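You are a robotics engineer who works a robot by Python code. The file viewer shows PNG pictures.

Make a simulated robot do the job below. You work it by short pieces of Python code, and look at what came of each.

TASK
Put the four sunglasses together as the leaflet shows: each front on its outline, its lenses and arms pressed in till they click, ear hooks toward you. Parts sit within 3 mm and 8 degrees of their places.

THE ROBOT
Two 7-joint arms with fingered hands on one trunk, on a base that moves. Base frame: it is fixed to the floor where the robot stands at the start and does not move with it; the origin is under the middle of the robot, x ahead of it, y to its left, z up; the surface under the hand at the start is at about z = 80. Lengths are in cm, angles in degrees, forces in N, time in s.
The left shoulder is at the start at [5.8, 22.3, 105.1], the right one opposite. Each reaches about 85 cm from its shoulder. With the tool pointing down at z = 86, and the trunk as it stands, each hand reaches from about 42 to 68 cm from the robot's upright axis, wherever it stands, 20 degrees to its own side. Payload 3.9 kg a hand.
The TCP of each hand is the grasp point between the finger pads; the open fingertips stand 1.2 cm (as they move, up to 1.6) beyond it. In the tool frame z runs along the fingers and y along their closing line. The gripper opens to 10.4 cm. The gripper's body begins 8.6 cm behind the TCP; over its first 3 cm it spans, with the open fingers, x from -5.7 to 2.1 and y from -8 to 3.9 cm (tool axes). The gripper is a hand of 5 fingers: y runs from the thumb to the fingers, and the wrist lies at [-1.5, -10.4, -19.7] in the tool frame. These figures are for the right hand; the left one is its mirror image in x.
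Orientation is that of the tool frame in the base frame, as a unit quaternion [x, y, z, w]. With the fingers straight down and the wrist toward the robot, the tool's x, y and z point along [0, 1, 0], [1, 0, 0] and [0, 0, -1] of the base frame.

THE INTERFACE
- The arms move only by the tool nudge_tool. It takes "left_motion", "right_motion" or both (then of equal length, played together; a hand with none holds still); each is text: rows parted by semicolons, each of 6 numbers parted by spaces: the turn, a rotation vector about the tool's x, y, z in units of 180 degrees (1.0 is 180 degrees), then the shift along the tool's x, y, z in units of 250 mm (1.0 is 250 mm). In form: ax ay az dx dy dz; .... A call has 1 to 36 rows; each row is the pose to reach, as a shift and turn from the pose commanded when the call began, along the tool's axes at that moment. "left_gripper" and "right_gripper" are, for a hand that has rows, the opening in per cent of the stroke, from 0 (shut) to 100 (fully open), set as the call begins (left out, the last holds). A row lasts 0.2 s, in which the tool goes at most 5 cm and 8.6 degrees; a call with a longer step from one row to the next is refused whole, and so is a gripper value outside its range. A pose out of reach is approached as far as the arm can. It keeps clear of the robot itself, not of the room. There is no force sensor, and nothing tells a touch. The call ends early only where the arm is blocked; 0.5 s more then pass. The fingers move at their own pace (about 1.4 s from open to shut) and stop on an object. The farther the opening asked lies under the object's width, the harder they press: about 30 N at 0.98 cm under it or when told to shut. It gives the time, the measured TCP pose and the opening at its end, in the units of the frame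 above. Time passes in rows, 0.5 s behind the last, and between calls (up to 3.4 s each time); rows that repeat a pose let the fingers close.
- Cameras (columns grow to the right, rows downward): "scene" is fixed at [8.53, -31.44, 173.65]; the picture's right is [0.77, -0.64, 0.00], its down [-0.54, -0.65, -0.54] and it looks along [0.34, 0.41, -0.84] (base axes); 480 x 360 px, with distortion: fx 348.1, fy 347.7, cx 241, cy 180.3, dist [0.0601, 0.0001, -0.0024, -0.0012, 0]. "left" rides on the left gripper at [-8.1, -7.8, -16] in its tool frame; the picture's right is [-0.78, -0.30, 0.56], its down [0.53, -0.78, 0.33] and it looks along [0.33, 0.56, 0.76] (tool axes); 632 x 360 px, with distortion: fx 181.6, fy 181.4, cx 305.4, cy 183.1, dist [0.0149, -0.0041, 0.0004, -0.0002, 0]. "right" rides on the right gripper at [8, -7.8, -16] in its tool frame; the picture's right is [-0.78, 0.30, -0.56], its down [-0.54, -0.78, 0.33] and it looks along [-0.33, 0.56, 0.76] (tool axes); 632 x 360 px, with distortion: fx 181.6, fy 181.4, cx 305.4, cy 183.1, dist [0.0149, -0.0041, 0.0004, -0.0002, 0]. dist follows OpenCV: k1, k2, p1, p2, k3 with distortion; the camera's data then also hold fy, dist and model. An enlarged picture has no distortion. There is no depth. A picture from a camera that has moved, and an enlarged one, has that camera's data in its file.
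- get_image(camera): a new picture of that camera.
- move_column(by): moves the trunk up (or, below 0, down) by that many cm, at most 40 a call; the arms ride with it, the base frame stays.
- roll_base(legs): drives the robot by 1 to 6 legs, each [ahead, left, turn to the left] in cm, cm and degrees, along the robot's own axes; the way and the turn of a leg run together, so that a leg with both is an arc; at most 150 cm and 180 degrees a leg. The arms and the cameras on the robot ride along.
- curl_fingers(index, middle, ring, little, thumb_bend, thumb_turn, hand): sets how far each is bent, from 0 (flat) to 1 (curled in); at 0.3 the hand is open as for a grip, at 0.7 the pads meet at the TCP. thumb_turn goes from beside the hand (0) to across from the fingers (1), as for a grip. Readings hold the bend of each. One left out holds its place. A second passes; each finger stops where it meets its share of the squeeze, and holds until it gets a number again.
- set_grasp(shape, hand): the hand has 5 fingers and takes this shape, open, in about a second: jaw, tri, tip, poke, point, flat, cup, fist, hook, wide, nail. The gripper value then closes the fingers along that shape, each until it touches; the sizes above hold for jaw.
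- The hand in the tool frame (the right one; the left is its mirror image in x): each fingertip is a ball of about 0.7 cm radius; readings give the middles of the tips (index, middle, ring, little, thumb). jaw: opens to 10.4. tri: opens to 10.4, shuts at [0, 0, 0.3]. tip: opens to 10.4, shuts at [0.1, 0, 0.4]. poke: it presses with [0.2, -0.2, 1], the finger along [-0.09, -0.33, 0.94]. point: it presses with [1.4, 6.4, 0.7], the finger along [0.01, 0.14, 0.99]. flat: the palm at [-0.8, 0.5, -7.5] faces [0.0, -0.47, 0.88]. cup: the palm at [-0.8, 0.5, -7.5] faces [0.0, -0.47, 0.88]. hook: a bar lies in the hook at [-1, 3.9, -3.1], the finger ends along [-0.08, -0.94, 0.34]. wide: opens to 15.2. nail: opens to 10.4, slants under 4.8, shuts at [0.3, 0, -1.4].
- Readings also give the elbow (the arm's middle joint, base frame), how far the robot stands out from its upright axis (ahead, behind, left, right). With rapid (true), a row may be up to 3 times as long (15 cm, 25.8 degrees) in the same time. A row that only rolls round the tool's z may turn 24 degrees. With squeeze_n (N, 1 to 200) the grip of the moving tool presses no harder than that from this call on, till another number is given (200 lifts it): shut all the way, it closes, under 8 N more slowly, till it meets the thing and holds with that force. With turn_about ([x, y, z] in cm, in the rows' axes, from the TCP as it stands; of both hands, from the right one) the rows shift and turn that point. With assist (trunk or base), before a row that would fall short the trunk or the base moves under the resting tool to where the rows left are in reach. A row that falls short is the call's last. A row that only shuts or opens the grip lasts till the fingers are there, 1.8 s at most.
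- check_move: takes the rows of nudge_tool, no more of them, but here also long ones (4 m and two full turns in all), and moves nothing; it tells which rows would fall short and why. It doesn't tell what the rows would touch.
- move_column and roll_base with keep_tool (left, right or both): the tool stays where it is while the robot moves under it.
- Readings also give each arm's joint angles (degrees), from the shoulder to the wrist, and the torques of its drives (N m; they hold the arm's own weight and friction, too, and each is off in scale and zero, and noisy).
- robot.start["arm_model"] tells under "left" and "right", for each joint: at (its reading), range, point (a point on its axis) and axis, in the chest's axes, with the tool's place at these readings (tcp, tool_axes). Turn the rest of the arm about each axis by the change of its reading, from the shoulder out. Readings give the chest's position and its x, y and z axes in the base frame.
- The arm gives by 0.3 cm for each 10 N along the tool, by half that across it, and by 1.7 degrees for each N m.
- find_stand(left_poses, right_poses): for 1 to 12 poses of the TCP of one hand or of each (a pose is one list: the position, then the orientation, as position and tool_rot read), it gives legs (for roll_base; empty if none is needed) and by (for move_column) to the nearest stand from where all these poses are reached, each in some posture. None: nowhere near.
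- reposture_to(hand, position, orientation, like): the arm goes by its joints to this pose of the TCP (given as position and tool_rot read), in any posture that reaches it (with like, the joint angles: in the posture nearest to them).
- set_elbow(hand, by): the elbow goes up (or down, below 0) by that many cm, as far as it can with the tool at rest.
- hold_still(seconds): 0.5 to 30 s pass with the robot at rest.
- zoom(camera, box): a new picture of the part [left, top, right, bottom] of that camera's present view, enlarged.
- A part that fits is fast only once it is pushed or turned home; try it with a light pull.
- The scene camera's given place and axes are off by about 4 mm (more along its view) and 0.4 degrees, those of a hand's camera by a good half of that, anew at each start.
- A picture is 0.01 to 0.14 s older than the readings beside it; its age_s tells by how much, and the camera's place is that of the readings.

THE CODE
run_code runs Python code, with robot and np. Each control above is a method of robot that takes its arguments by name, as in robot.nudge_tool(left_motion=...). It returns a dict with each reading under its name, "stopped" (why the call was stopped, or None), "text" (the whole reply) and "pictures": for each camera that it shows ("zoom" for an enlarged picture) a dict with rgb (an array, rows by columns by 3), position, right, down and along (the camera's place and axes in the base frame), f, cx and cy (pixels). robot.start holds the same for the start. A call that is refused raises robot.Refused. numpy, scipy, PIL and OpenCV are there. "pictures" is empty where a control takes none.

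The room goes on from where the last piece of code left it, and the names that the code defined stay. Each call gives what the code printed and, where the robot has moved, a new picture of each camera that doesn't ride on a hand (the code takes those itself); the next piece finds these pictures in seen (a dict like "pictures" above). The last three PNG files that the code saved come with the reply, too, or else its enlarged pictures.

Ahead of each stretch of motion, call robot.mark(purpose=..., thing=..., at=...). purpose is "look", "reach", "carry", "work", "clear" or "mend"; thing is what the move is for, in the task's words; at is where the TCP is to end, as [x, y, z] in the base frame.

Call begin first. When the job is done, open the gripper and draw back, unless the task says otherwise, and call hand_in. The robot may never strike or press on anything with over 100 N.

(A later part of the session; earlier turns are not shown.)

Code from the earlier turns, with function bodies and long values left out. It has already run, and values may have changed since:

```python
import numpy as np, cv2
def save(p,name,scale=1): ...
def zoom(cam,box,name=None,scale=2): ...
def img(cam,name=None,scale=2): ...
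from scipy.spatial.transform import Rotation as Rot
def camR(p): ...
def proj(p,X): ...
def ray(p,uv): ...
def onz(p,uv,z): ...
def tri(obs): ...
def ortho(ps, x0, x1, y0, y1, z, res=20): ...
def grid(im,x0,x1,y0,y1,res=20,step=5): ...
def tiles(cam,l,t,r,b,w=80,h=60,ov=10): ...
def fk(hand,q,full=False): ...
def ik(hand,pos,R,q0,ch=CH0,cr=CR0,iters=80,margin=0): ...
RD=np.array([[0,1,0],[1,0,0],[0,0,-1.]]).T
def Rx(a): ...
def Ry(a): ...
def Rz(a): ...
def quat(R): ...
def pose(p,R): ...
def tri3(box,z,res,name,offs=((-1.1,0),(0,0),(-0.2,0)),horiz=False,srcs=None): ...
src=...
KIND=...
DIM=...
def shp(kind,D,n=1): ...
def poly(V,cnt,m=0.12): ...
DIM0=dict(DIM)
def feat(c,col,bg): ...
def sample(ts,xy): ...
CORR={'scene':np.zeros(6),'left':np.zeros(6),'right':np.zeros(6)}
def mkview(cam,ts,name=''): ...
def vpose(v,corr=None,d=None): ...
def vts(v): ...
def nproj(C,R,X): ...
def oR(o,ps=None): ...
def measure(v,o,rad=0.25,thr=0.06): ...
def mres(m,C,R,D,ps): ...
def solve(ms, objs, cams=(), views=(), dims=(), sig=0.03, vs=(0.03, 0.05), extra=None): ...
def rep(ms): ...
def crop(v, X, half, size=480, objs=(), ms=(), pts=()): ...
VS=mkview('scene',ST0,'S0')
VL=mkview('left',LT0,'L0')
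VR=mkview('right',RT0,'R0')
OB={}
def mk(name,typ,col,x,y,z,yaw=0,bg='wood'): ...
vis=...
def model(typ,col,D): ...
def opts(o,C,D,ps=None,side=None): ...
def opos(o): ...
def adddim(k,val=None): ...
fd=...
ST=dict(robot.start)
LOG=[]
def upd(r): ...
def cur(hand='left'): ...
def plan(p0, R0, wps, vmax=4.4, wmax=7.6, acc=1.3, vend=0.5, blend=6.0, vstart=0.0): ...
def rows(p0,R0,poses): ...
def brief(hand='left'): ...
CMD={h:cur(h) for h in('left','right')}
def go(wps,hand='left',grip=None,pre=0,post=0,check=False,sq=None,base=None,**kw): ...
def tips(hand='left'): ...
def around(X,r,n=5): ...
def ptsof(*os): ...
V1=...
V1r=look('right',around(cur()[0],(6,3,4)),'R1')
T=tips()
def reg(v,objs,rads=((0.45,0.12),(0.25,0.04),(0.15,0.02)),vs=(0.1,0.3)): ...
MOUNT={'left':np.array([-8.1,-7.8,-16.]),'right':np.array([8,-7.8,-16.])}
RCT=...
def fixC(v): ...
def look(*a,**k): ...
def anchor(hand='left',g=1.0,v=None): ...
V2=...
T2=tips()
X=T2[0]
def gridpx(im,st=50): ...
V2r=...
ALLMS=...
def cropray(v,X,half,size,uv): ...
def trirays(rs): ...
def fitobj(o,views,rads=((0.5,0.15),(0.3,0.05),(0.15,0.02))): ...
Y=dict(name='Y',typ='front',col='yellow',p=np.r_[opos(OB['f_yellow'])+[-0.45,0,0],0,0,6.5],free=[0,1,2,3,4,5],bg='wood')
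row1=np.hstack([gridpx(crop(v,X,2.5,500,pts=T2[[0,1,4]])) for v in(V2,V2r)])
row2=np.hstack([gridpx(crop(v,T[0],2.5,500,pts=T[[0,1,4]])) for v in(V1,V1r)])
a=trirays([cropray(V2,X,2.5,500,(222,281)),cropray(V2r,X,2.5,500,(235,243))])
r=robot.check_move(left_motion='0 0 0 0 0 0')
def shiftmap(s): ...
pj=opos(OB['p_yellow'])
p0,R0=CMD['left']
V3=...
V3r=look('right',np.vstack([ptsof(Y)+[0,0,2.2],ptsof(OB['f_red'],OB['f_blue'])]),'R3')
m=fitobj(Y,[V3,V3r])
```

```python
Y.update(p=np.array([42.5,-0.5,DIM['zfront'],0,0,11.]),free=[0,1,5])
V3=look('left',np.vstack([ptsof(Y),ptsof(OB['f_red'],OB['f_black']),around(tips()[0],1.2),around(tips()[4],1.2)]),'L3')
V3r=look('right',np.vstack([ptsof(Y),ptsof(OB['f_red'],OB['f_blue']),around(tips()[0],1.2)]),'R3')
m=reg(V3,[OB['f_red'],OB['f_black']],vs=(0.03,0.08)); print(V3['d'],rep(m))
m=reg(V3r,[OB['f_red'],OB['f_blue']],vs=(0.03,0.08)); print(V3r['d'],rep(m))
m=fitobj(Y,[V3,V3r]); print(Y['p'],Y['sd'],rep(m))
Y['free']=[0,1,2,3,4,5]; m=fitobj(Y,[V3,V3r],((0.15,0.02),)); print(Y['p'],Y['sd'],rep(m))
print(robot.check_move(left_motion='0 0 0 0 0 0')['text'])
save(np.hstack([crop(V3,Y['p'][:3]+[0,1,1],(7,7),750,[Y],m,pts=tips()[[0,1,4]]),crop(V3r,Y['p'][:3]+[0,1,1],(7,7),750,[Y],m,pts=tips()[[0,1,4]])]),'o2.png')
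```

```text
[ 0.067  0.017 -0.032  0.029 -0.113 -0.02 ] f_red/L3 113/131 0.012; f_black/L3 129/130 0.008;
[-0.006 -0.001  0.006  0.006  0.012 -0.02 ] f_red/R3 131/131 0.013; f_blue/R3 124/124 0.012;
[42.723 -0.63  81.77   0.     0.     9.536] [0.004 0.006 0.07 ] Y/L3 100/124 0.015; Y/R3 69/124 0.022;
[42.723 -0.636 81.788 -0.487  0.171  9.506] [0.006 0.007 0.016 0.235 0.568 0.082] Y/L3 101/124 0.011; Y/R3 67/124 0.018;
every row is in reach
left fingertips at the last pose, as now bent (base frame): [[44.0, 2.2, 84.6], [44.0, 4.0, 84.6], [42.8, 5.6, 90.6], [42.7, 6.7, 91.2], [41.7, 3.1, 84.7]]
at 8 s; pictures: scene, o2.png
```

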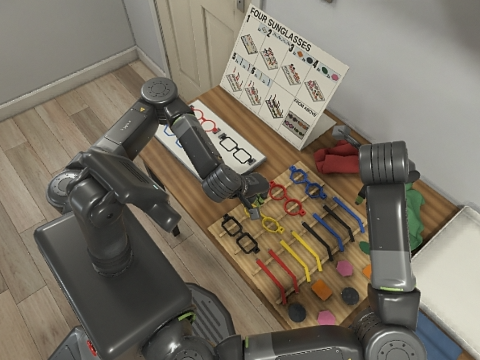

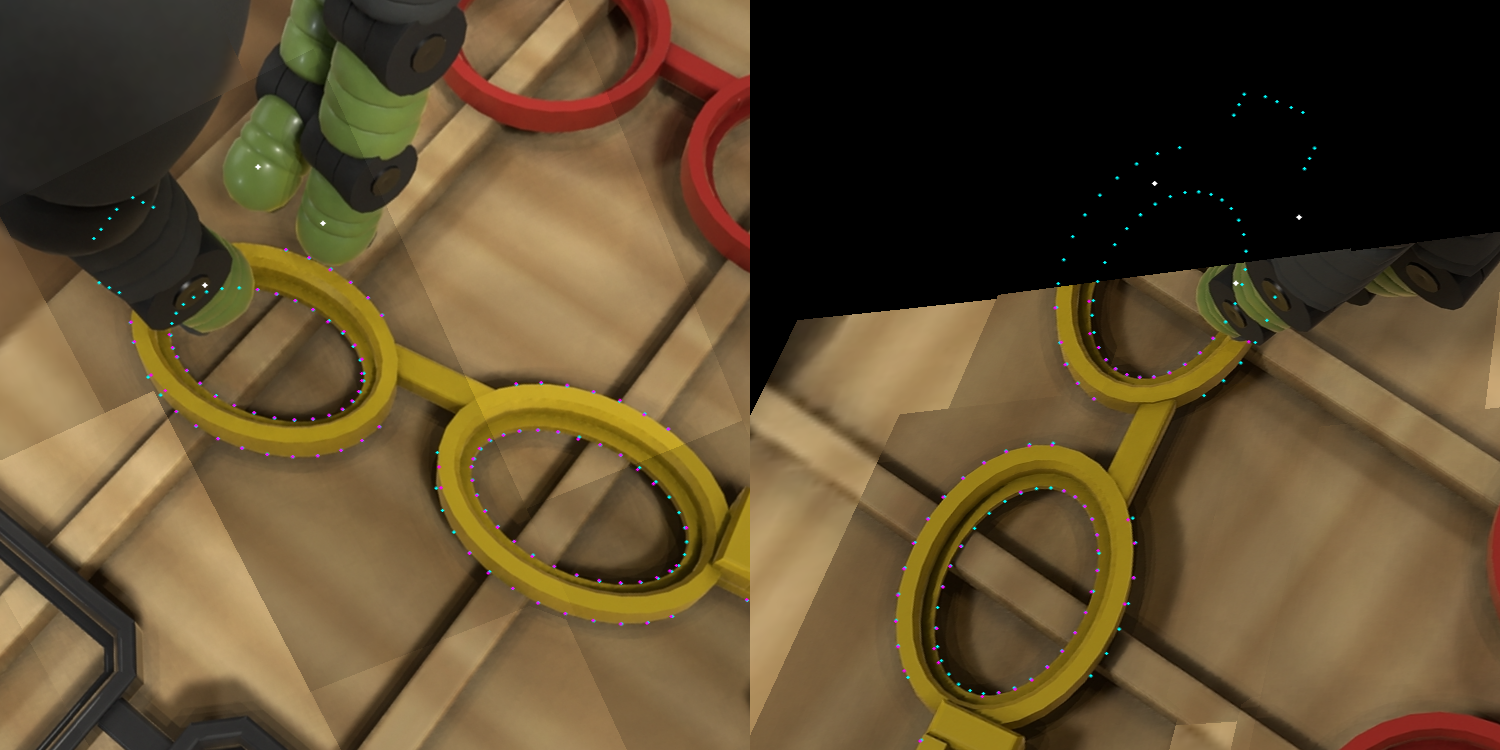

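```python
def loc(o,v): return opos(o)+oR(o)@np.array(v,float)
c=loc(Y,[0,3.36,0]); G=np.array([c[0],c[1],82.9]); RG=Rz(9.5)@RD
robot.mark(purpose='mend',thing='yellow front',at=[float(a) for a in G])
anchor(v=V3,g=0.7)
go([(G+[0,0,1.8],RG,0.8),(G,RG,0.9)],grip=5.0,vend=0.3,blend=1.0)
print(ST['left_fingertips'],ST['left_bend'],ST['left_joint torques'])
V4=look('left',np.vstack([ptsof(Y),around(tips()[0],1.2),around(tips()[4],1.2)]),'L4')
V4r=look('right',np.vstack([ptsof(Y),around(tips()[0],1.2)]),'R4')
save(np.hstack([crop(V4,c+[0,0,0.6],5,750,[Y],pts=tips()[[0,1,4]]),crop(V4r,c+[0,0,0.6],5,750,[Y],pts=tips()[[0,1,4]])]),'o2.png')
```

```text
left t 10.7 pos [41.99  2.6  82.76] rot [ 0.24 -0.24  9.41] w 4.91 stop None q [99.1, 20.8, -94.5, 125.6, 52.6, -101.7, 111.7]
   9 rows; off the command by [-0.178 -0.077 -0.14 ] [ 0.26 -0.22 -0.09]
[[-0.89, 3.07, 0.28], [0.86, 3.24, 0.45], [2.51, -0.64, -5.47], [3.59, -0.81, -6.22], [-0.01, -3.3, 0.38]] [0.51, 0.51, 0.95, 0.96, 0.52, 1.0] [11.78, 1.36, 7.51, -0.11, -0.45, -0.03, -0.03]
at 11 s; pictures: scene, o2.png
```

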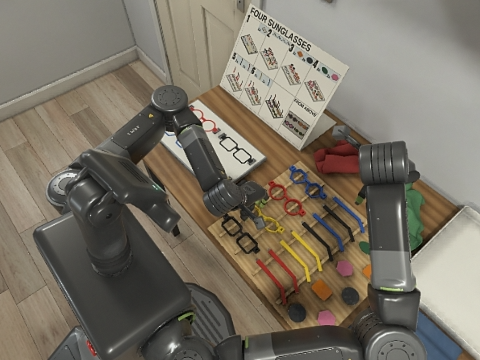

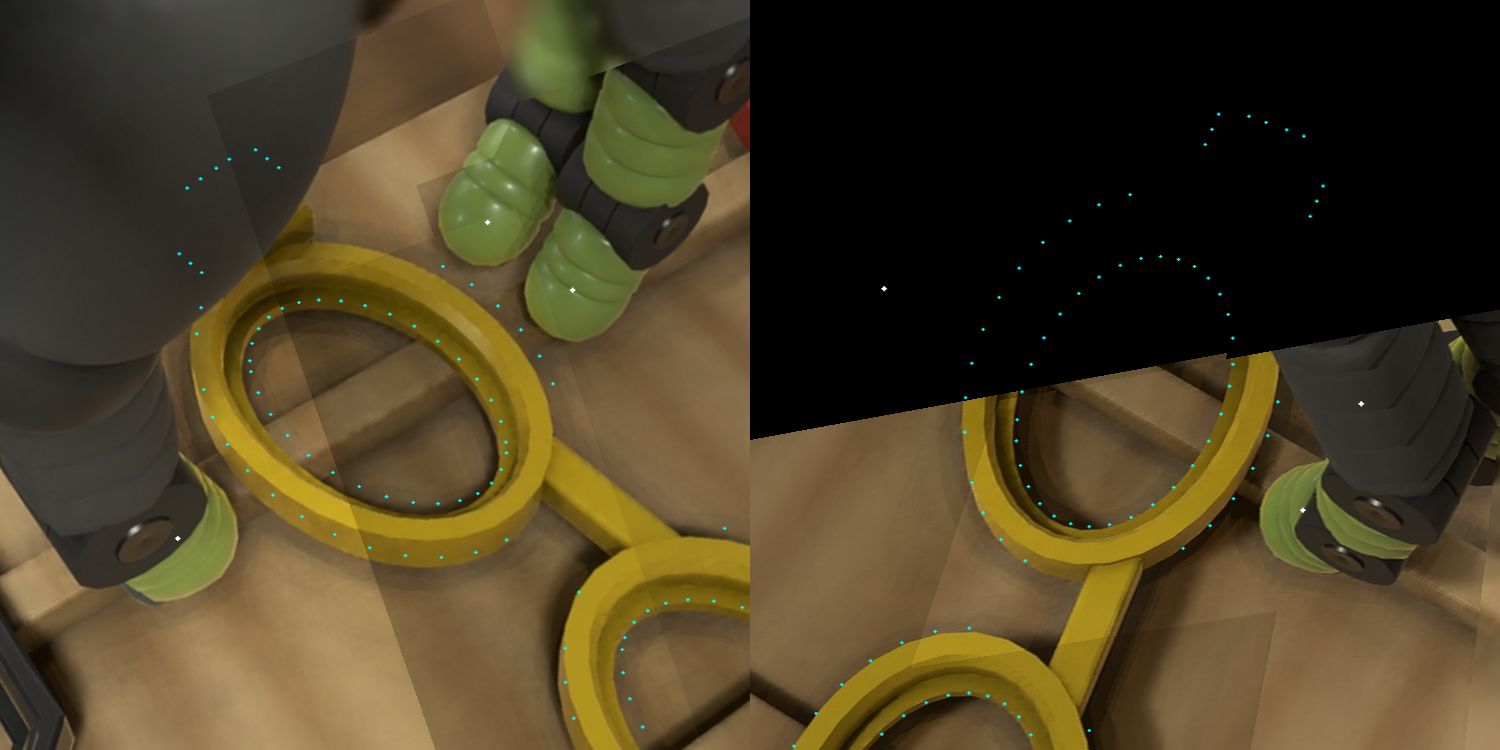

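```python
print(V4['C_given']-V4['C']); m=reg(V4,[Y],vs=(0.1,0.08)); print(V4['d'],V4['R'].T@V4['d'][:3],rep(m))
go([],grip=0,sq=12,post=1)
print(ST['left_fingertips'],ST['left_bend'],ST['left_joint torques'])
V5=look('left',np.vstack([ptsof(Y,OB['f_red']),around(tips()[0],1.2),around(tips()[4],1.2)]),'L5')
V5r=look('right',np.vstack([ptsof(Y,OB['f_red']),around(tips()[0],1.2)]),'R5')
m=reg(V5,[OB['f_red']],vs=(0.1,0.08)); print(V5['d'],V5['R'].T@V5['d'][:3],rep(m))
m=reg(V5r,[OB['f_red']],vs=(0.05,0.08))
m=fitobj(Y,[V5,V5r]); print(Y['p'],Y['sd'],rep(m))
print(robot.check_move(left_motion='0 0 0 0 0 0')['text'])
save(np.hstack([crop(V5,c+[0,0,0.6],5,750,[Y],pts=tips()[[0,1,4]]),crop(V5r,c+[0,0,0.6],5,750,[Y],pts=tips()[[0,1,4]])]),'o2.png')
```

```text
[ 0.026  0.014 -0.052]
[-0.07  -0.114  0.037 -0.04   0.03  -0.046] [0.127 0.027 0.049] Y/L4 108/124 0.014;
left t 11.6 pos [42.03  2.64 82.81] rot [ 0.32 -0.32  9.41] w 3.54 stop None q [99.1, 20.8, -94.5, 125.6, 52.6, -101.7, 111.7]
   1 rows; off the command by [-0.138 -0.037 -0.09 ] [ 0.35 -0.3  -0.09]
[[-0.94, 2.29, 0.37], [0.83, 2.61, 0.42], [2.51, -0.64, -5.47], [3.59, -0.81, -6.22], [-0.03, -2.83, 0.28]] [0.57, 0.56, 0.95, 0.96, 0.55, 1.0] [11.46, -0.11, 7.18, 0.22, -0.12, 0.09, -0.02]
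[-0.058 -0.117  0.021 -0.057  0.053 -0.039] [0.119 0.009 0.056] f_red/L5 123/131 0.015;
[42.572 -0.653 81.789 -0.469  0.389  8.663] [0.005 0.007 0.014 0.191 0.511 0.076] Y/L5 103/124 0.015; Y/R5 75/124 0.015;
every row is in reach
left fingertips at the last pose, as now bent (base frame): [[44.6, 2.2, 82.4], [44.5, 4.0, 82.4], [41.0, 5.0, 88.3], [40.8, 6.1, 89.0], [39.4, 2.2, 82.5]]
at 12 s; pictures: scene, o2.png
```

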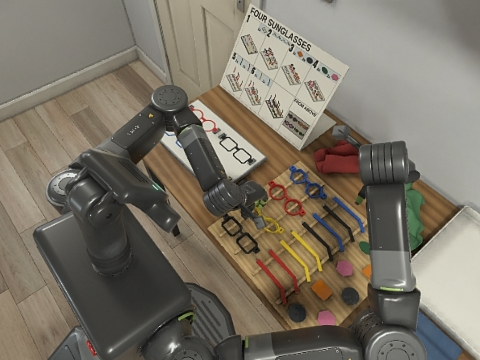

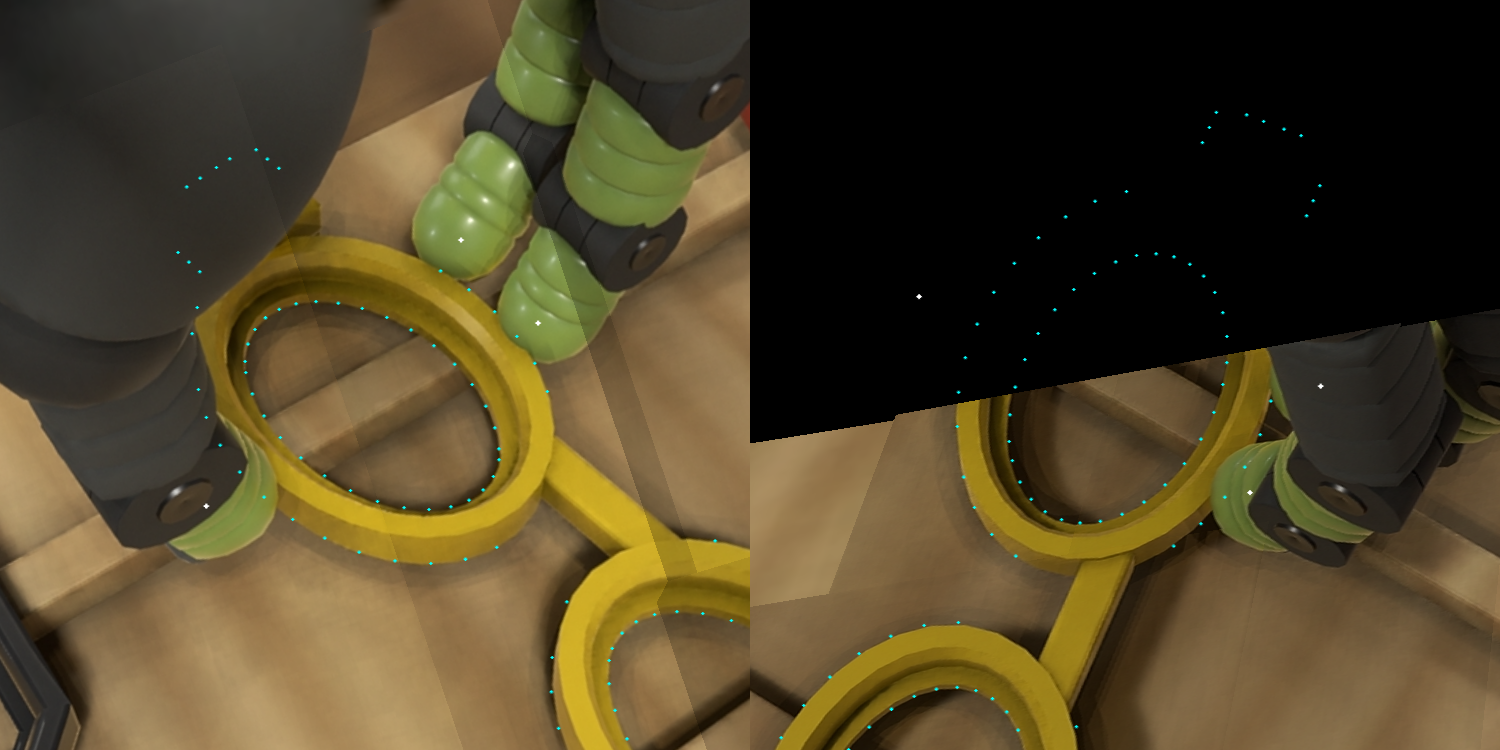

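```python
def T4(p,R): M=np.eye(4); M[:3,:3]=R; M[:3,3]=p; return M
def oT(o): return T4(opos(o),oR(o))
def setT(o,M):
    o['p'][:3]=M[:3,3]-[0,0,DIM[o['zk']] if o.get('zk') else 0]; o['p'][3:]=np.degrees(Rot.from_matrix(M[:3,:3]@o.get('R0',np.eye(3)).T).as_rotvec())
def handT(v=None):
    # pose of the left TCP: from the reading, or as a registered view sees it
    if v is None: return T4(*cur())
    Rc=Rot.from_rotvec(np.radians(v['d'][3:])).as_matrix()@v['R']; Rt=Rc.T@RCT['left']
    return T4(v['C']+v['R'].T@v['d'][:3]-Rt@MOUNT['left'],Rt)
inv=np.linalg.inv
HO=inv(handT(V5))@oT(Y)
tgt=oT(OB['p_yellow']); Ht=tgt@inv(HO); print(Ht[:3,3],np.degrees(Rot.from_matrix(Ht[:3,:3]@RD.T).as_rotvec()))
robot.mark(purpose='carry',thing='yellow front',at=[float(a) for a in Ht[:3,3]])
anchor(v=V5,g=0.7); p0=CMD['left'][0]
go([(p0+[0,0,3.5],None,1.6),(Ht[:3,3]+[0,0,3.5],Ht[:3,:3]),(Ht[:3,3]+[0,0,1.3],None,1.2)],blend=2.5,vend=0.3)
print(ST['left_fingertips'])
setT(Y,handT()@HO)
PR=[OB['p_'+c] for c in('yellow','black','red','blue')]
V6=look('left',np.vstack([ptsof(Y,*PR)]),'L6'); V6s=look('scene',ptsof(Y,*PR),'S6')
Y['bg']='white'
save(np.hstack([crop(V6,Y['p'][:3],(10,10),750,[Y]+PR),crop(V6s,Y['p'][:3],(10,10),750,[Y]+PR)]),'o2.png')
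```

```text
[42.475 26.84  82.918] [ 0.67  -0.706  3.436]
left t 15.1 pos [42.59 26.91 84.08] rot [ 0.57 -0.57  3.65] w 2.6 stop None q [100.7, 75.1, -94.4, 138.0, 51.7, -74.4, 72.3]
   12 rows; off the command by [ 0.115  0.07  -0.138] [-0.11  0.13  0.21]
[[-0.82, 1.86, 0.42], [0.88, 1.97, 0.43], [2.55, -0.43, -6.48], [3.76, -0.55, -7.01], [-0.01, -2.06, 0.26]]
at 15 s; pictures: scene, o2.png
```

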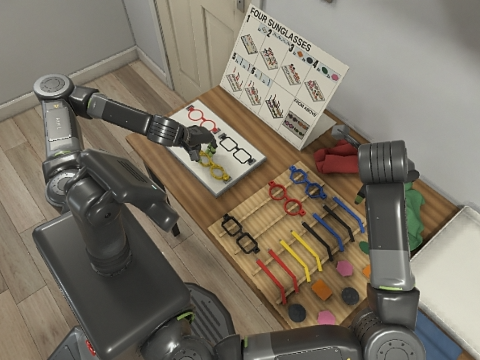

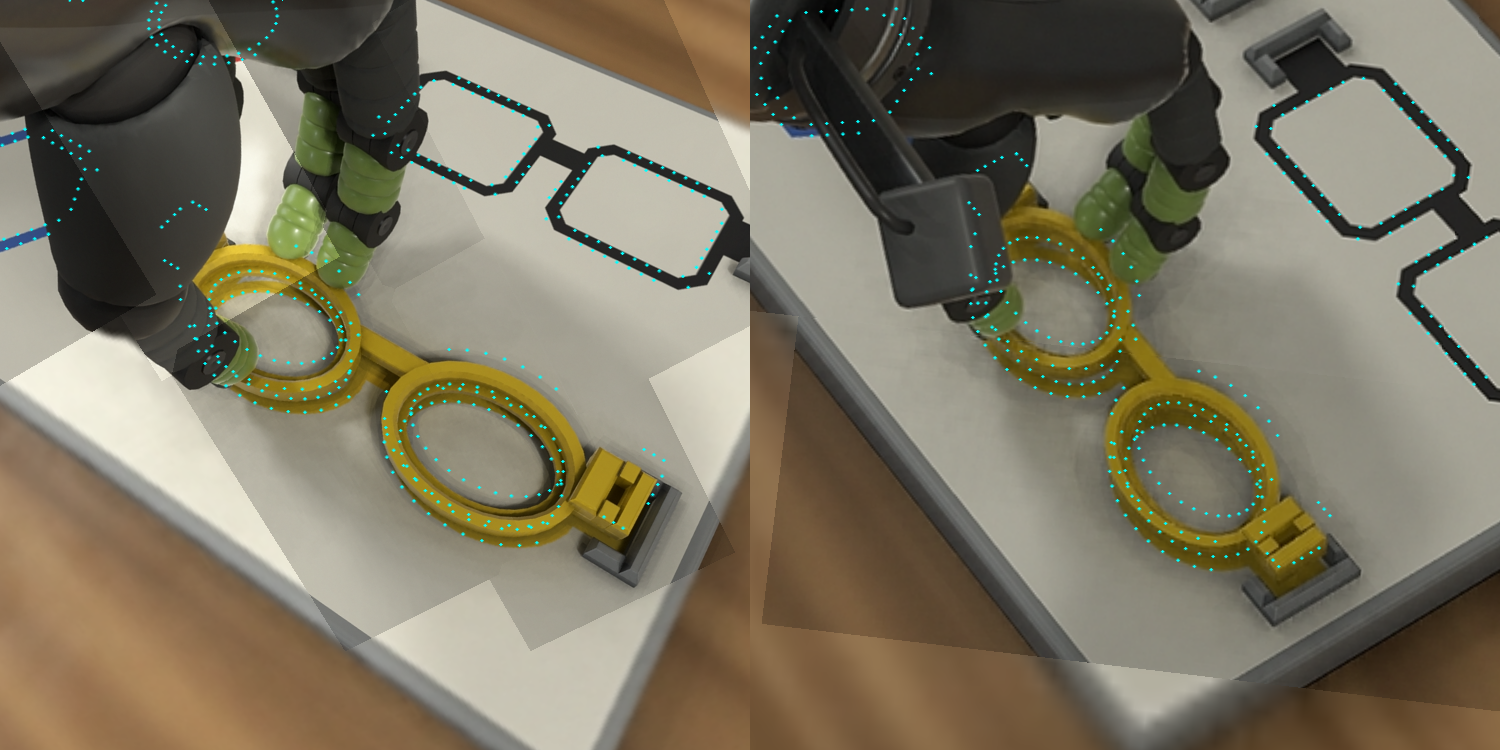

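```python
m=reg(V6,[OB['p_black']],vs=(0.1,0.08)); print(V6['d'],V6['R'].T@V6['d'][:3],rep(m))
m=reg(V6s,[OB['p_black']],vs=(0.01,0.01)); print(V6s['d'],rep(m))
print(robot.check_move(left_motion='0 0 0 0 0 0')['text'])
Y['p'][:]=[42.5,23.55,82.4,3,0,2.7]
m=fitobj(Y,[V6,V6s],((0.3,0.1),(0.2,0.05),(0.12,0.02))); print(Y['p'],Y['sd'],rep(m))
V6r=img('right','r.png')
save(np.hstack([crop(V6,Y['p'][:3],(7,7),750,[Y],pts=tips()[[0,1,4]]),crop(V6s,Y['p'][:3],(7,7),750,[Y],pts=tips()[[0,1,4]])]),'o2.png')
save(crop(V6,Y['p'][:3]+[0,3.4,0.5],(4,3),1000),'o1.png')
```

```text
[-0.038  0.077  0.049  0.009  0.023 -0.034] [-0.027  0.086 -0.042] p_black/L6 99/110 0.004;
[-0.003  0.002 -0.     0.003  0.006  0.002] p_black/S6 110/110 0.009;
every row is in reach
left fingertips at the last pose, as now bent (base frame): [[44.5, 26.2, 83.8], [44.5, 27.9, 83.8], [41.9, 29.3, 90.7], [41.7, 30.5, 91.2], [40.4, 26.7, 83.8]]
[42.529 23.609 82.146 -1.661 -2.439  2.418] [0.016 0.016 0.033 0.235 0.842 0.163] Y/L6 79/124 0.047; Y/S6 78/124 0.040;
at 15 s; pictures: scene, r.png, o2.png, o1.png
```

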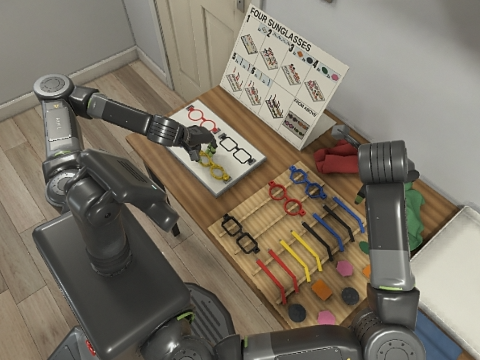

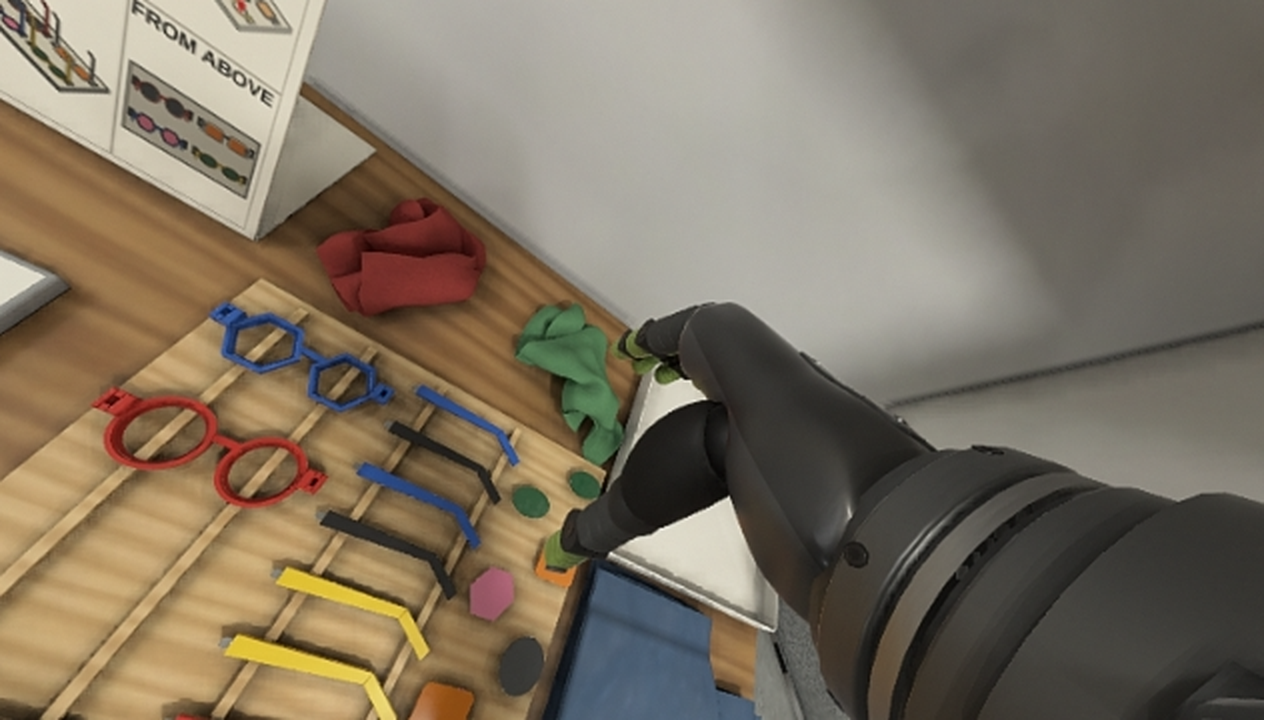

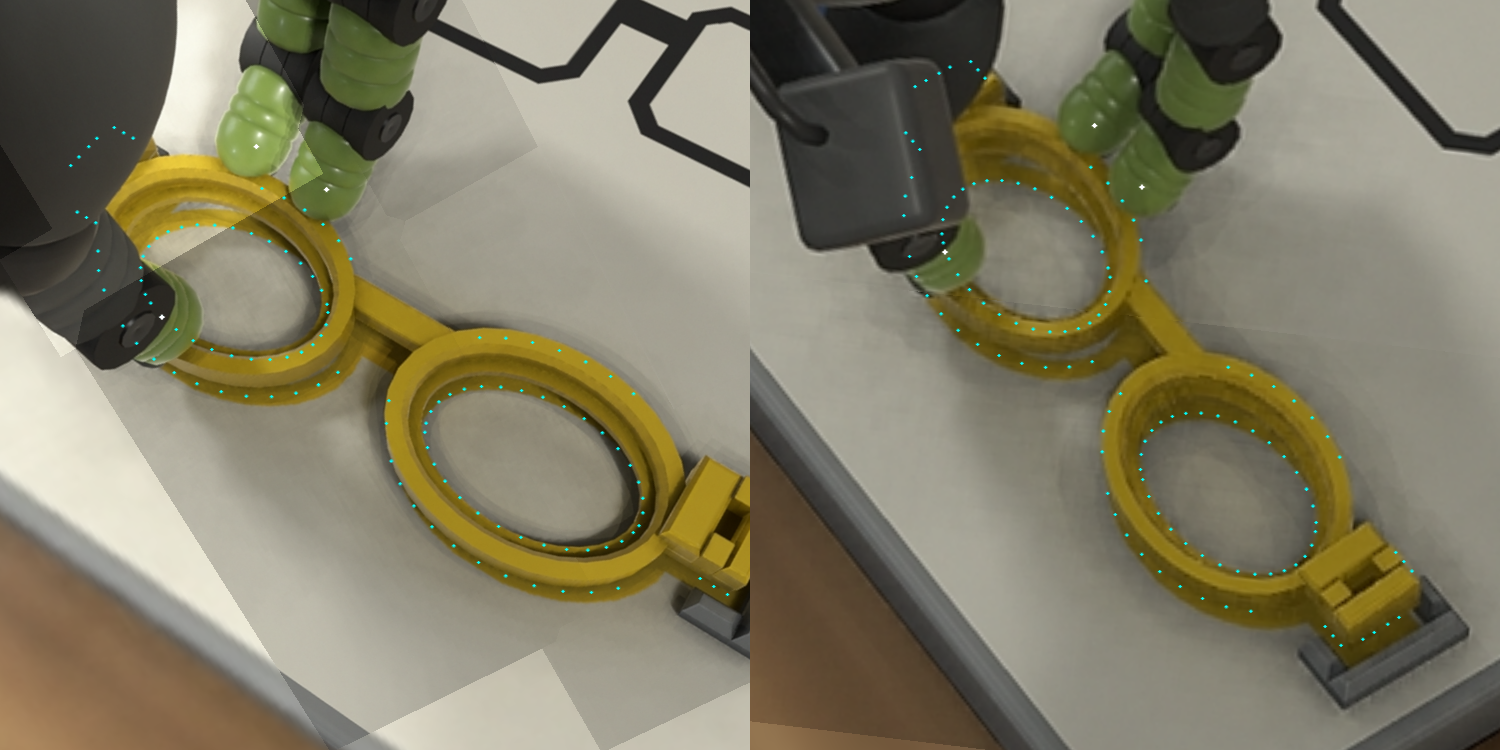

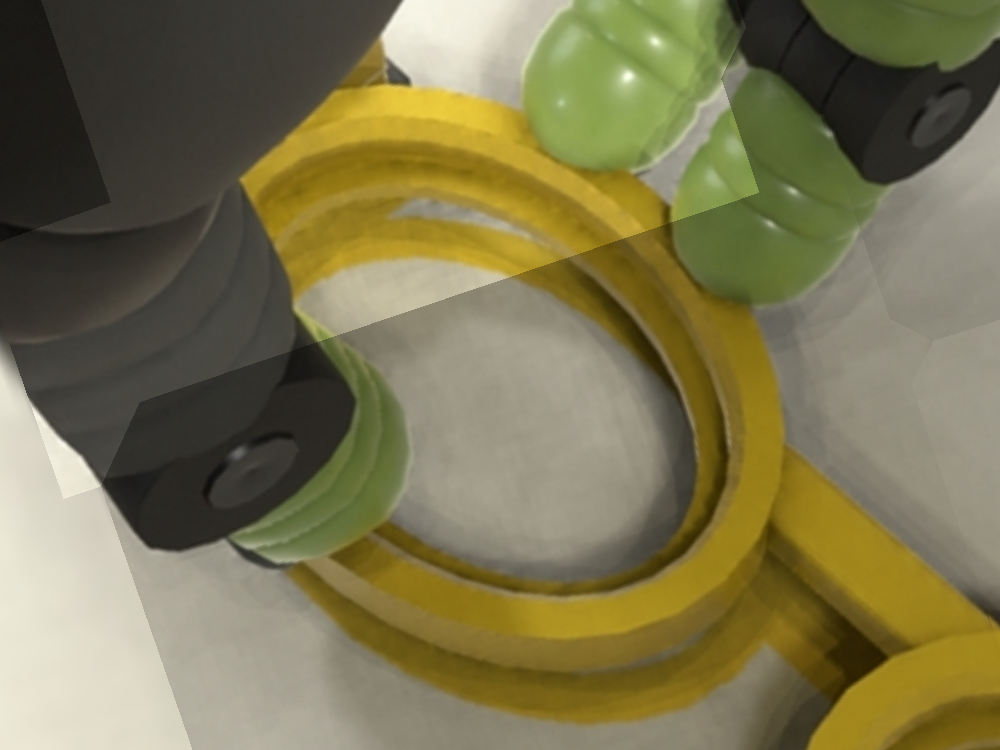

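```python
def printmask(col,off=0.06,res=40):
    k=KIND[col]; D=dict(DIM,**{a.split('@')[0]:b for a,b in DIM.items() if a.endswith('@'+col)}); P,N=shp(k,D,3)
    M=np.zeros((8*res,18*res),np.uint8); px=lambda Q:np.round(np.c_[(Q[:,1]+9)*res,(Q[:,0]+4)*res]).astype(np.int32); cx=D['k']*D['b_'+k]
    for s in(1,-1):
        c=np.array([0,s*D['yc']]); cv2.fillPoly(M,[px(P+N*(D['po']+off)+c)],1); cv2.fillPoly(M,[px(P+N*(D['pi']-off)+c)],0)
        cv2.fillPoly(M,[px(np.array([[cx-0.85,s*5.7],[cx+0.85,s*5.7],[cx+0.85,s*7.5],[cx-0.85,s*7.5]]))],1)
    cv2.fillPoly(M,[px(np.array([[cx-0.5,-1],[cx+0.5,-1],[cx+0.5,1],[cx-0.5,1]]))],1)
    return M,res
def subset(m,keep):
    for k in('obs','n','idx','dist'): m[k]=m[k][keep]
    return m
def noprint(m,pr):
    v,o=m['v'],m['o']; C,R=vpose(v); P,N,_,_=opts(o,C,DIM,side=m['side']); P=P[m['idx']];N=N[m['idx']]; M,res=printmask(pr['col']); keep=np.ones(len(P),bool)
    for d in(0.0,0.1,0.2):
        Q=P+N*d; Q=C+(Q-C)*((opos(pr)[2]-C[2])/(Q[:,2]-C[2]))[:,None]; q=(Q-opos(pr))@oR(pr)
        keep&=M[np.clip(((q[:,0]+4)*res).astype(int),0,M.shape[0]-1),np.clip(((q[:,1]+9)*res).astype(int),0,M.shape[1]-1)]==0
    return subset(m,keep)
def nofinger(m,r=1.0):
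    # drop edge points whose line of sight passes near the fingers
    v=m['v']; C,R=vpose(v); p,Rt=cur(); F=np.array(ST['left_fingertips'])[[0,1,4]]
    B=np.vstack([F+np.array([[0,0.35,-1],[0,0.35,-1],[0,-0.45,-1]])*t for t in(0,0.7,1.4,2.1,3,4,5)])@Rt.T+p; rr=np.repeat([0.8,0.9,1.05,1.1,1.2,1.5,1.8],3)*r
    d=np.c_[m['obs'],np.ones(len(m['obs']))]@R; d/=np.linalg.norm(d,axis=1,keepdims=True)
    dist=np.linalg.norm(np.cross((B-C)[None],d[:,None]),axis=2); return subset(m,(dist>rr).all(1))
def fitobj(o,views,rads=((0.5,0.15),(0.3,0.05),(0.15,0.02)),pr=None,fing=False):
    for rad,sg in rads:
        m=[measure(v,o,rad) for v in views]
        if pr is not None: m=[noprint(a,pr) for a in m]
        if fing: m=[nofinger(a) for a in m]
        m=solve(m,[o],sig=sg)
    return m
Y['p'][:]=[42.55,23.55,82.55,1,0,2.7]
m=fitobj(Y,[V6,V6s],((0.25,0.1),(0.2,0.05),(0.12,0.02)),pr=OB['p_yellow'],fing=True); print(Y['p'],Y['sd'],rep(m)); print(opos(OB['p_yellow']))
save(np.hstack([crop(V6,Y['p'][:3],(8,8),750,[Y],m,pts=tips()[[0,1,4]]),crop(V6s,Y['p'][:3],(8,8),750,[Y],m,pts=tips()[[0,1,4]])]),'o2.png')
G1=loc(Y,[0.6,-7,0.3])
save(np.hstack([crop(V6,G1,2.2,700),crop(V6s,G1,2.2,700)]),'o1.png')
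```

```text
[42.562 23.725 82.392  3.003 -8.835  3.222] [0.02  0.018 0.039 0.413 1.299 0.187] Y/L6 45/124 0.015; Y/S6 46/124 0.008;
[42.535 23.513 81.8  ]
at 15 s; pictures: o2.png, o1.png
```

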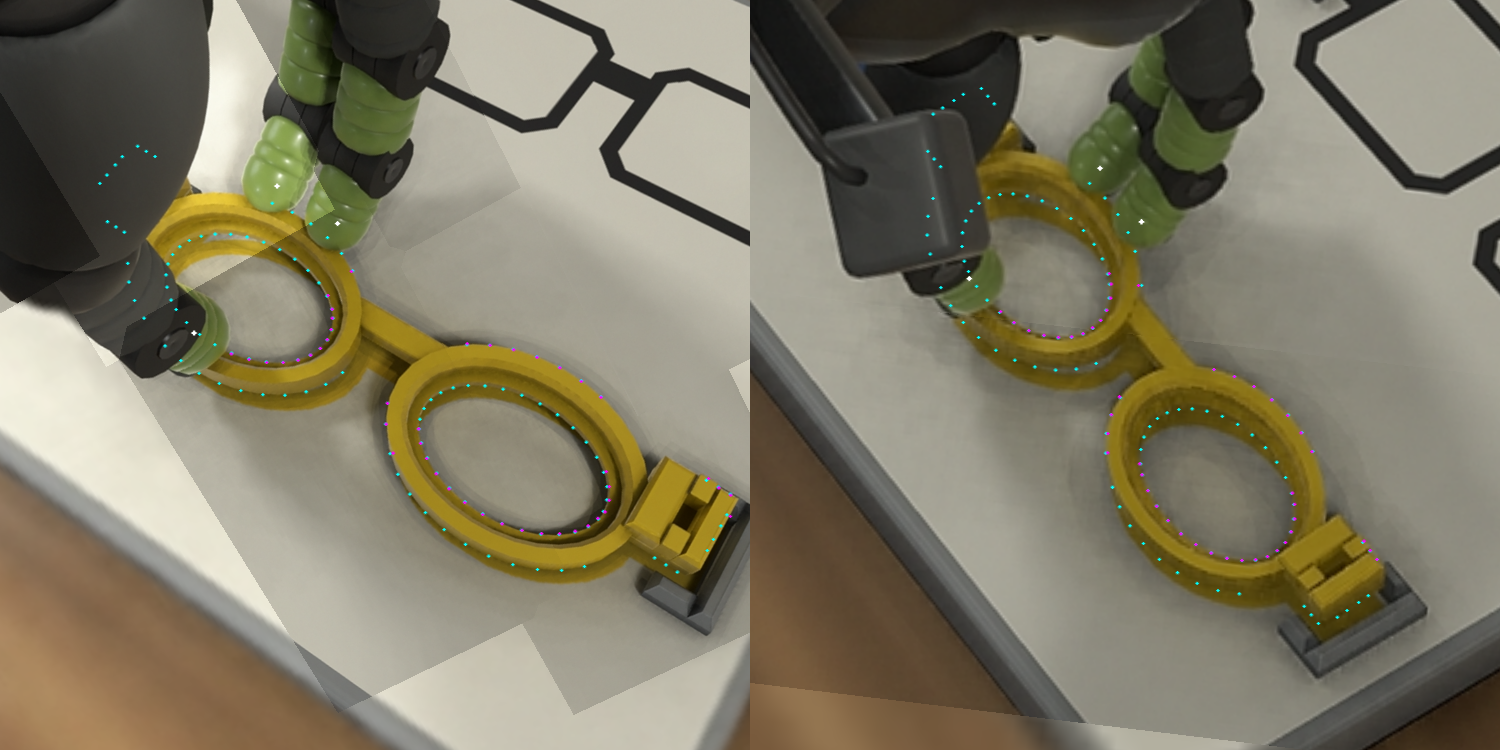

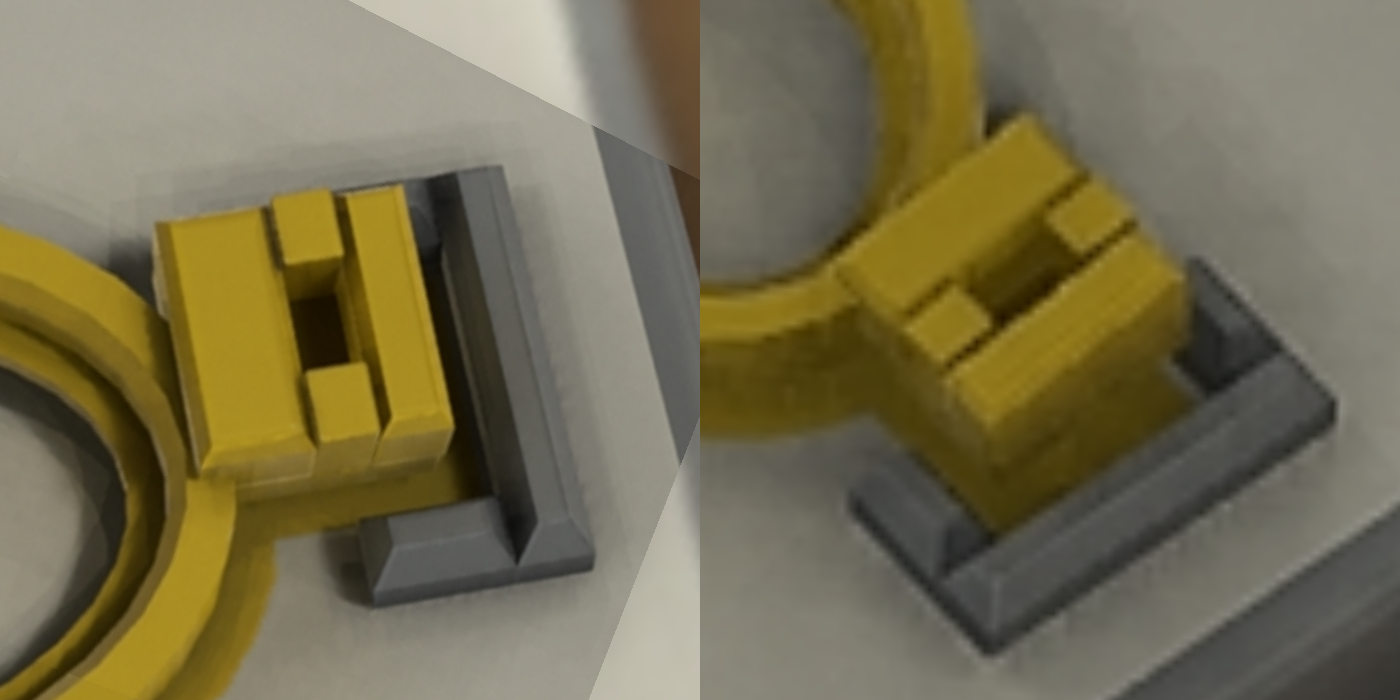

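```python
for a,b in [((272,195),(392,178)),((330,188),(437,220)),((317,443),(203,325)),((378,432),(245,368)),((155,221),(325,113)),((205,470),(135,265)),((497,167),(636,403))]:
    print(trirays([cropray(V6,G1,2.2,700,a),cropray(V6s,G1,2.2,700,b)]))
print(loc(OB['p_yellow'],[0.59,-6.83,1.0]))
V6r=look('right',np.vstack([ptsof(OB['p_black']),ptsof(Y)]),'R6'); print(len(V6r['ts']))
G2=loc(Y,[0.6,5.5,0.3])
V6b=look('left',around(G2,2.5),'L6b'); V6b['d']=V6['d']
save(np.hstack([crop(V6b,G2,2.5,700),crop(V6s,G2,2.5,700)]),'o1.png')
for h,c_,r in LOG[-3:]: print(r['left_position'],r['left_fingertips'],r['left_bend'],r['left_gripper_width'],r['left_joint torques'])
```

```text
(array([44.148, 17.147, 83.408]), [0.019581234033748736, 0.019581234033748864])
(array([44.225, 16.785, 83.289]), [0.008456532703735385, 0.008456532703737273])
(array([42.624, 17.087, 83.128]), [0.00850946629781437, 0.008509466297810428])
(array([42.677, 16.711, 83.056]), [0.007648937481783814, 0.007648937481783683])
(array([44.153, 17.872, 83.256]), [0.0166058817686994, 0.016605881768684404])
(array([42.59 , 17.767, 83.01 ]), [0.005028288320311557, 0.005028288320327341])
(array([44.907, 15.586, 82.061]), [0.00650961860203474, 0.006509618602046237])
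[43.441 16.717 82.8  ]
8
[41.99, 2.6, 82.76] [[-0.89, 3.07, 0.28], [0.86, 3.24, 0.45], [2.51, -0.64, -5.47], [3.59, -0.81, -6.22], [-0.01, -3.3, 0.38]] [0.51, 0.51, 0.95, 0.96, 0.52, 1.0] 4.91 [11.78, 1.36, 7.51, -0.11, -0.45, -0.03, -0.03]
[42.03, 2.64, 82.81] [[-0.94, 2.29, 0.37], [0.83, 2.61, 0.42], [2.51, -0.64, -5.47], [3.59, -0.81, -6.22], [-0.03, -2.83, 0.28]] [0.57, 0.56, 0.95, 0.96, 0.55, 1.0] 3.54 [11.46, -0.11, 7.18, 0.22, -0.12, 0.09, -0.02]
[42.59, 26.91, 84.08] [[-0.82, 1.86, 0.42], [0.88, 1.97, 0.43], [2.55, -0.43, -6.48], [3.76, -0.55, -7.01], [-0.01, -2.06, 0.26]] [0.61, 0.6, 1.0, 1.0, 0.6, 1.0] 2.6 [7.58, -0.55, 7.91, -0.38, -0.55, 0.36, 0.05]
at 15 s; pictures: o1.png
```

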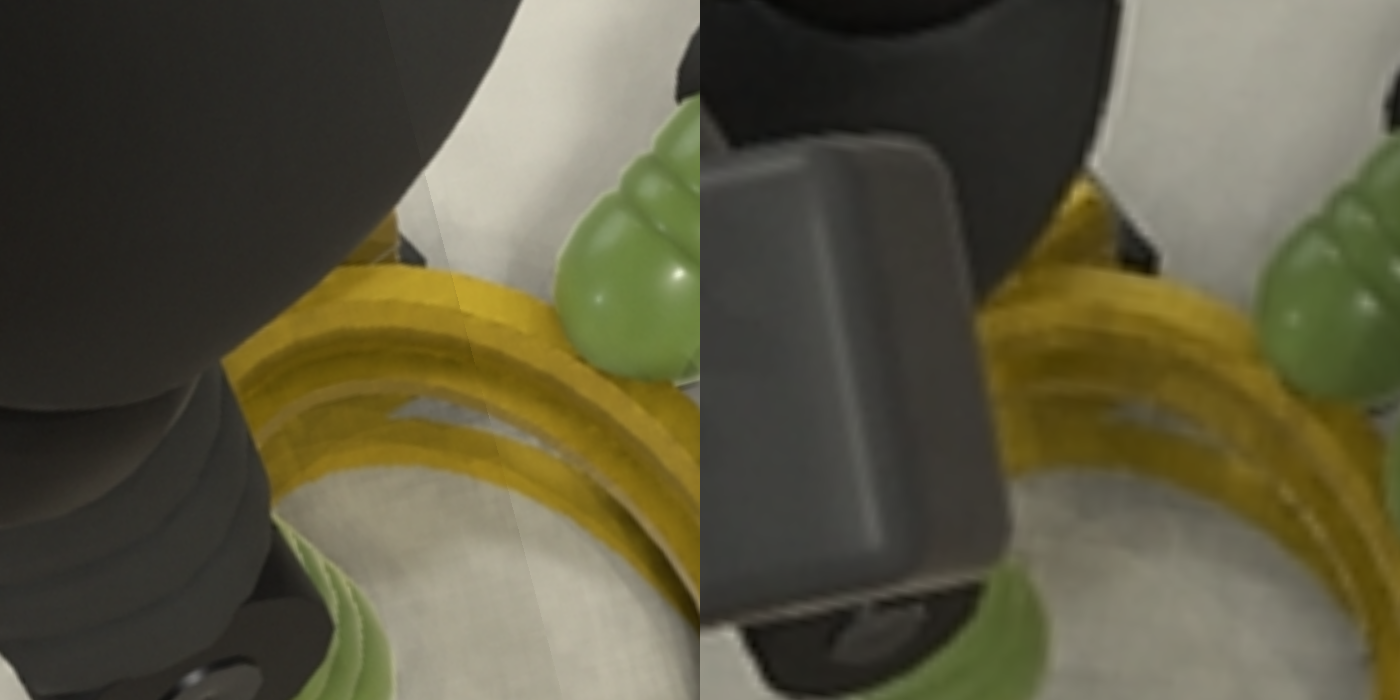

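```python
robot.mark(purpose='mend',thing='yellow front',at=[float(a) for a in CMD['left'][0]])
go([],grip=5.0,post=1)
print(ST['left_fingertips'])
V7=look('left',np.vstack([ptsof(Y,OB['p_black']),around(G2,2.5)]),'L7'); V7s=look('scene',ptsof(Y,OB['p_black']),'S7')
m=reg(V7,[OB['p_black']],vs=(0.1,0.08)); print(V7['d'],V7['R'].T@V7['d'][:3],rep(m))
save(np.hstack([crop(V7,Y['p'][:3],(8,8),750,[Y],pts=tips()[[0,1,4]]),crop(V7s,Y['p'][:3],(8,8),750,[Y],pts=tips()[[0,1,4]])]),'o2.png')
```

```text
left t 16.7 pos [42.63 26.88 84.06] rot [ 0.57 -0.57  3.65] w 4.96 stop None q [100.6, 75.0, -94.4, 137.9, 51.7, -74.4, 72.3]
   1 rows; off the command by [ 0.155  0.04  -0.158] [-0.11  0.13  0.21]
[[-0.88, 3.25, 0.46], [0.95, 3.22, 0.37], [2.59, -0.62, -5.55], [3.58, -0.91, -6.2], [0.07, -3.21, 0.3]]
[-0.036  0.068  0.053  0.008  0.022 -0.041] [-0.018  0.081 -0.042] p_black/L7 95/110 0.004;
at 17 s; pictures: scene, o2.png
```

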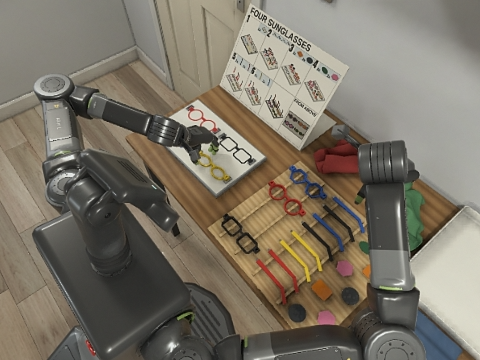

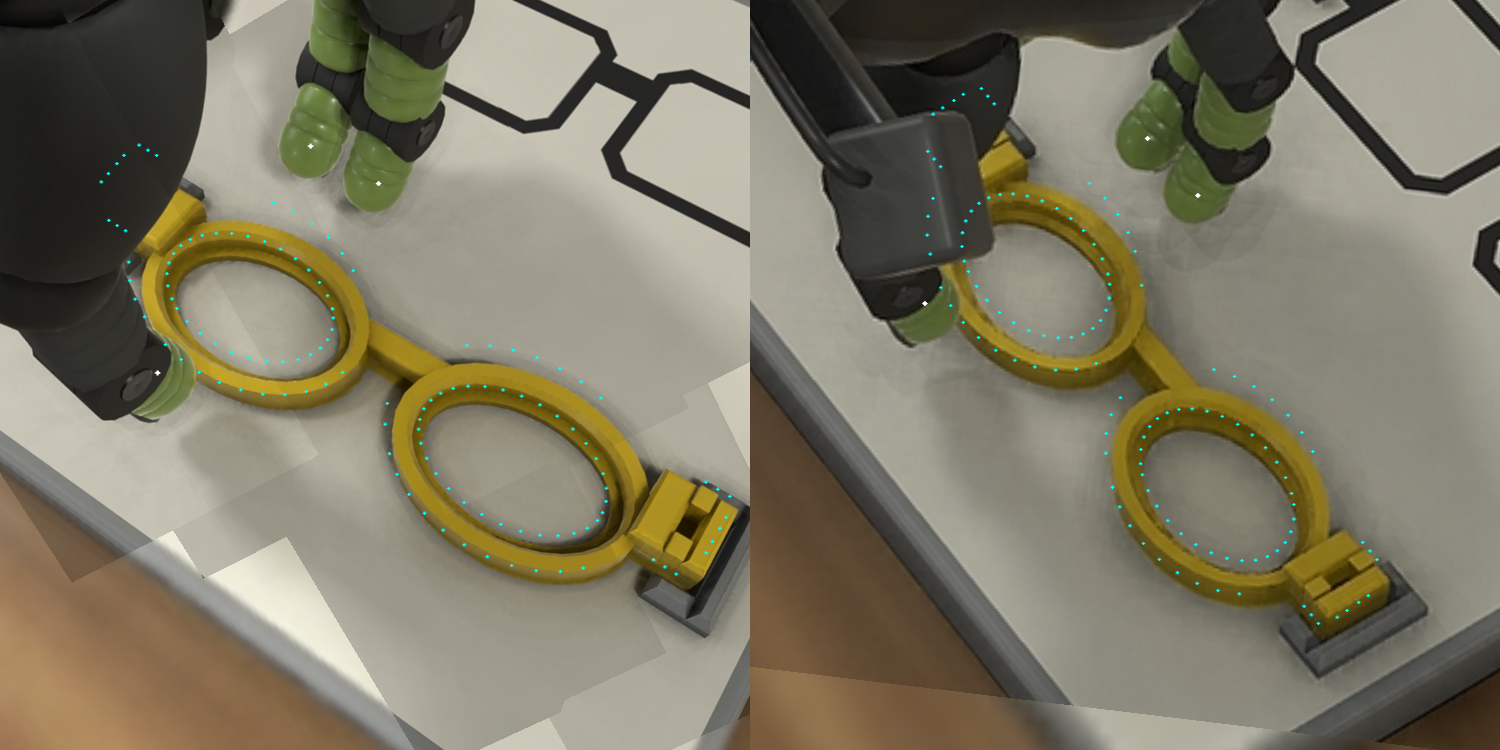

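```python
Y['p'][:]=np.r_[opos(OB['p_yellow']),0,0,2.66]
m=fitobj(Y,[V7,V7s],((0.25,0.1),(0.15,0.04),(0.12,0.02)),fing=True); print(Y['p'],Y['sd'],rep(m)); print(opos(OB['p_yellow']))
print([ (round(r['time_s'],1), r['left_bend']) for h,c_,r in LOG])
T7=tips()
save(np.hstack([gridpx(crop(V7,(T7[0]+T7[1])/2,2.5,500,pts=T7[[0,1,4]])),gridpx(crop(V7s,(T7[0]+T7[1])/2,2.5,500,pts=T7[[0,1,4]])),gridpx(crop(V7s,T7[4],2.5,500,pts=T7[[0,1,4]]))]),'o1.png')
z=zoom('right',[265,140,335,200],'z1.png'); z=zoom('right',[255,235,335,295],'z2.png')
```

```text
[42.496 23.509 81.897  0.306 -0.869  3.235] [0.011 0.012 0.025 0.192 0.473 0.108] Y/L7 110/124 0.017; Y/S7 105/124 0.019;
[42.535 23.513 81.8  ]
[(4.2, [0.47, 0.47, 0.95, 0.96, 0.47, 1.0]), (5.4, [0.47, 0.47, 0.95, 0.96, 0.47, 1.0]), (6.6, [0.58, 0.59, 0.95, 0.96, 0.5, 1.0]), (8.1, [0.71, 0.71, 0.97, 0.98, 0.58, 1.0]), (10.7, [0.51, 0.51, 0.95, 0.96, 0.52, 1.0]), (11.6, [0.57, 0.56, 0.95, 0.96, 0.55, 1.0]), (15.1, [0.61, 0.6, 1.0, 1.0, 0.6, 1.0]), (16.7, [0.51, 0.51, 0.96, 0.96, 0.5, 1.0])]
at 17 s; pictures: o1.png, z1.png, z2.png
```

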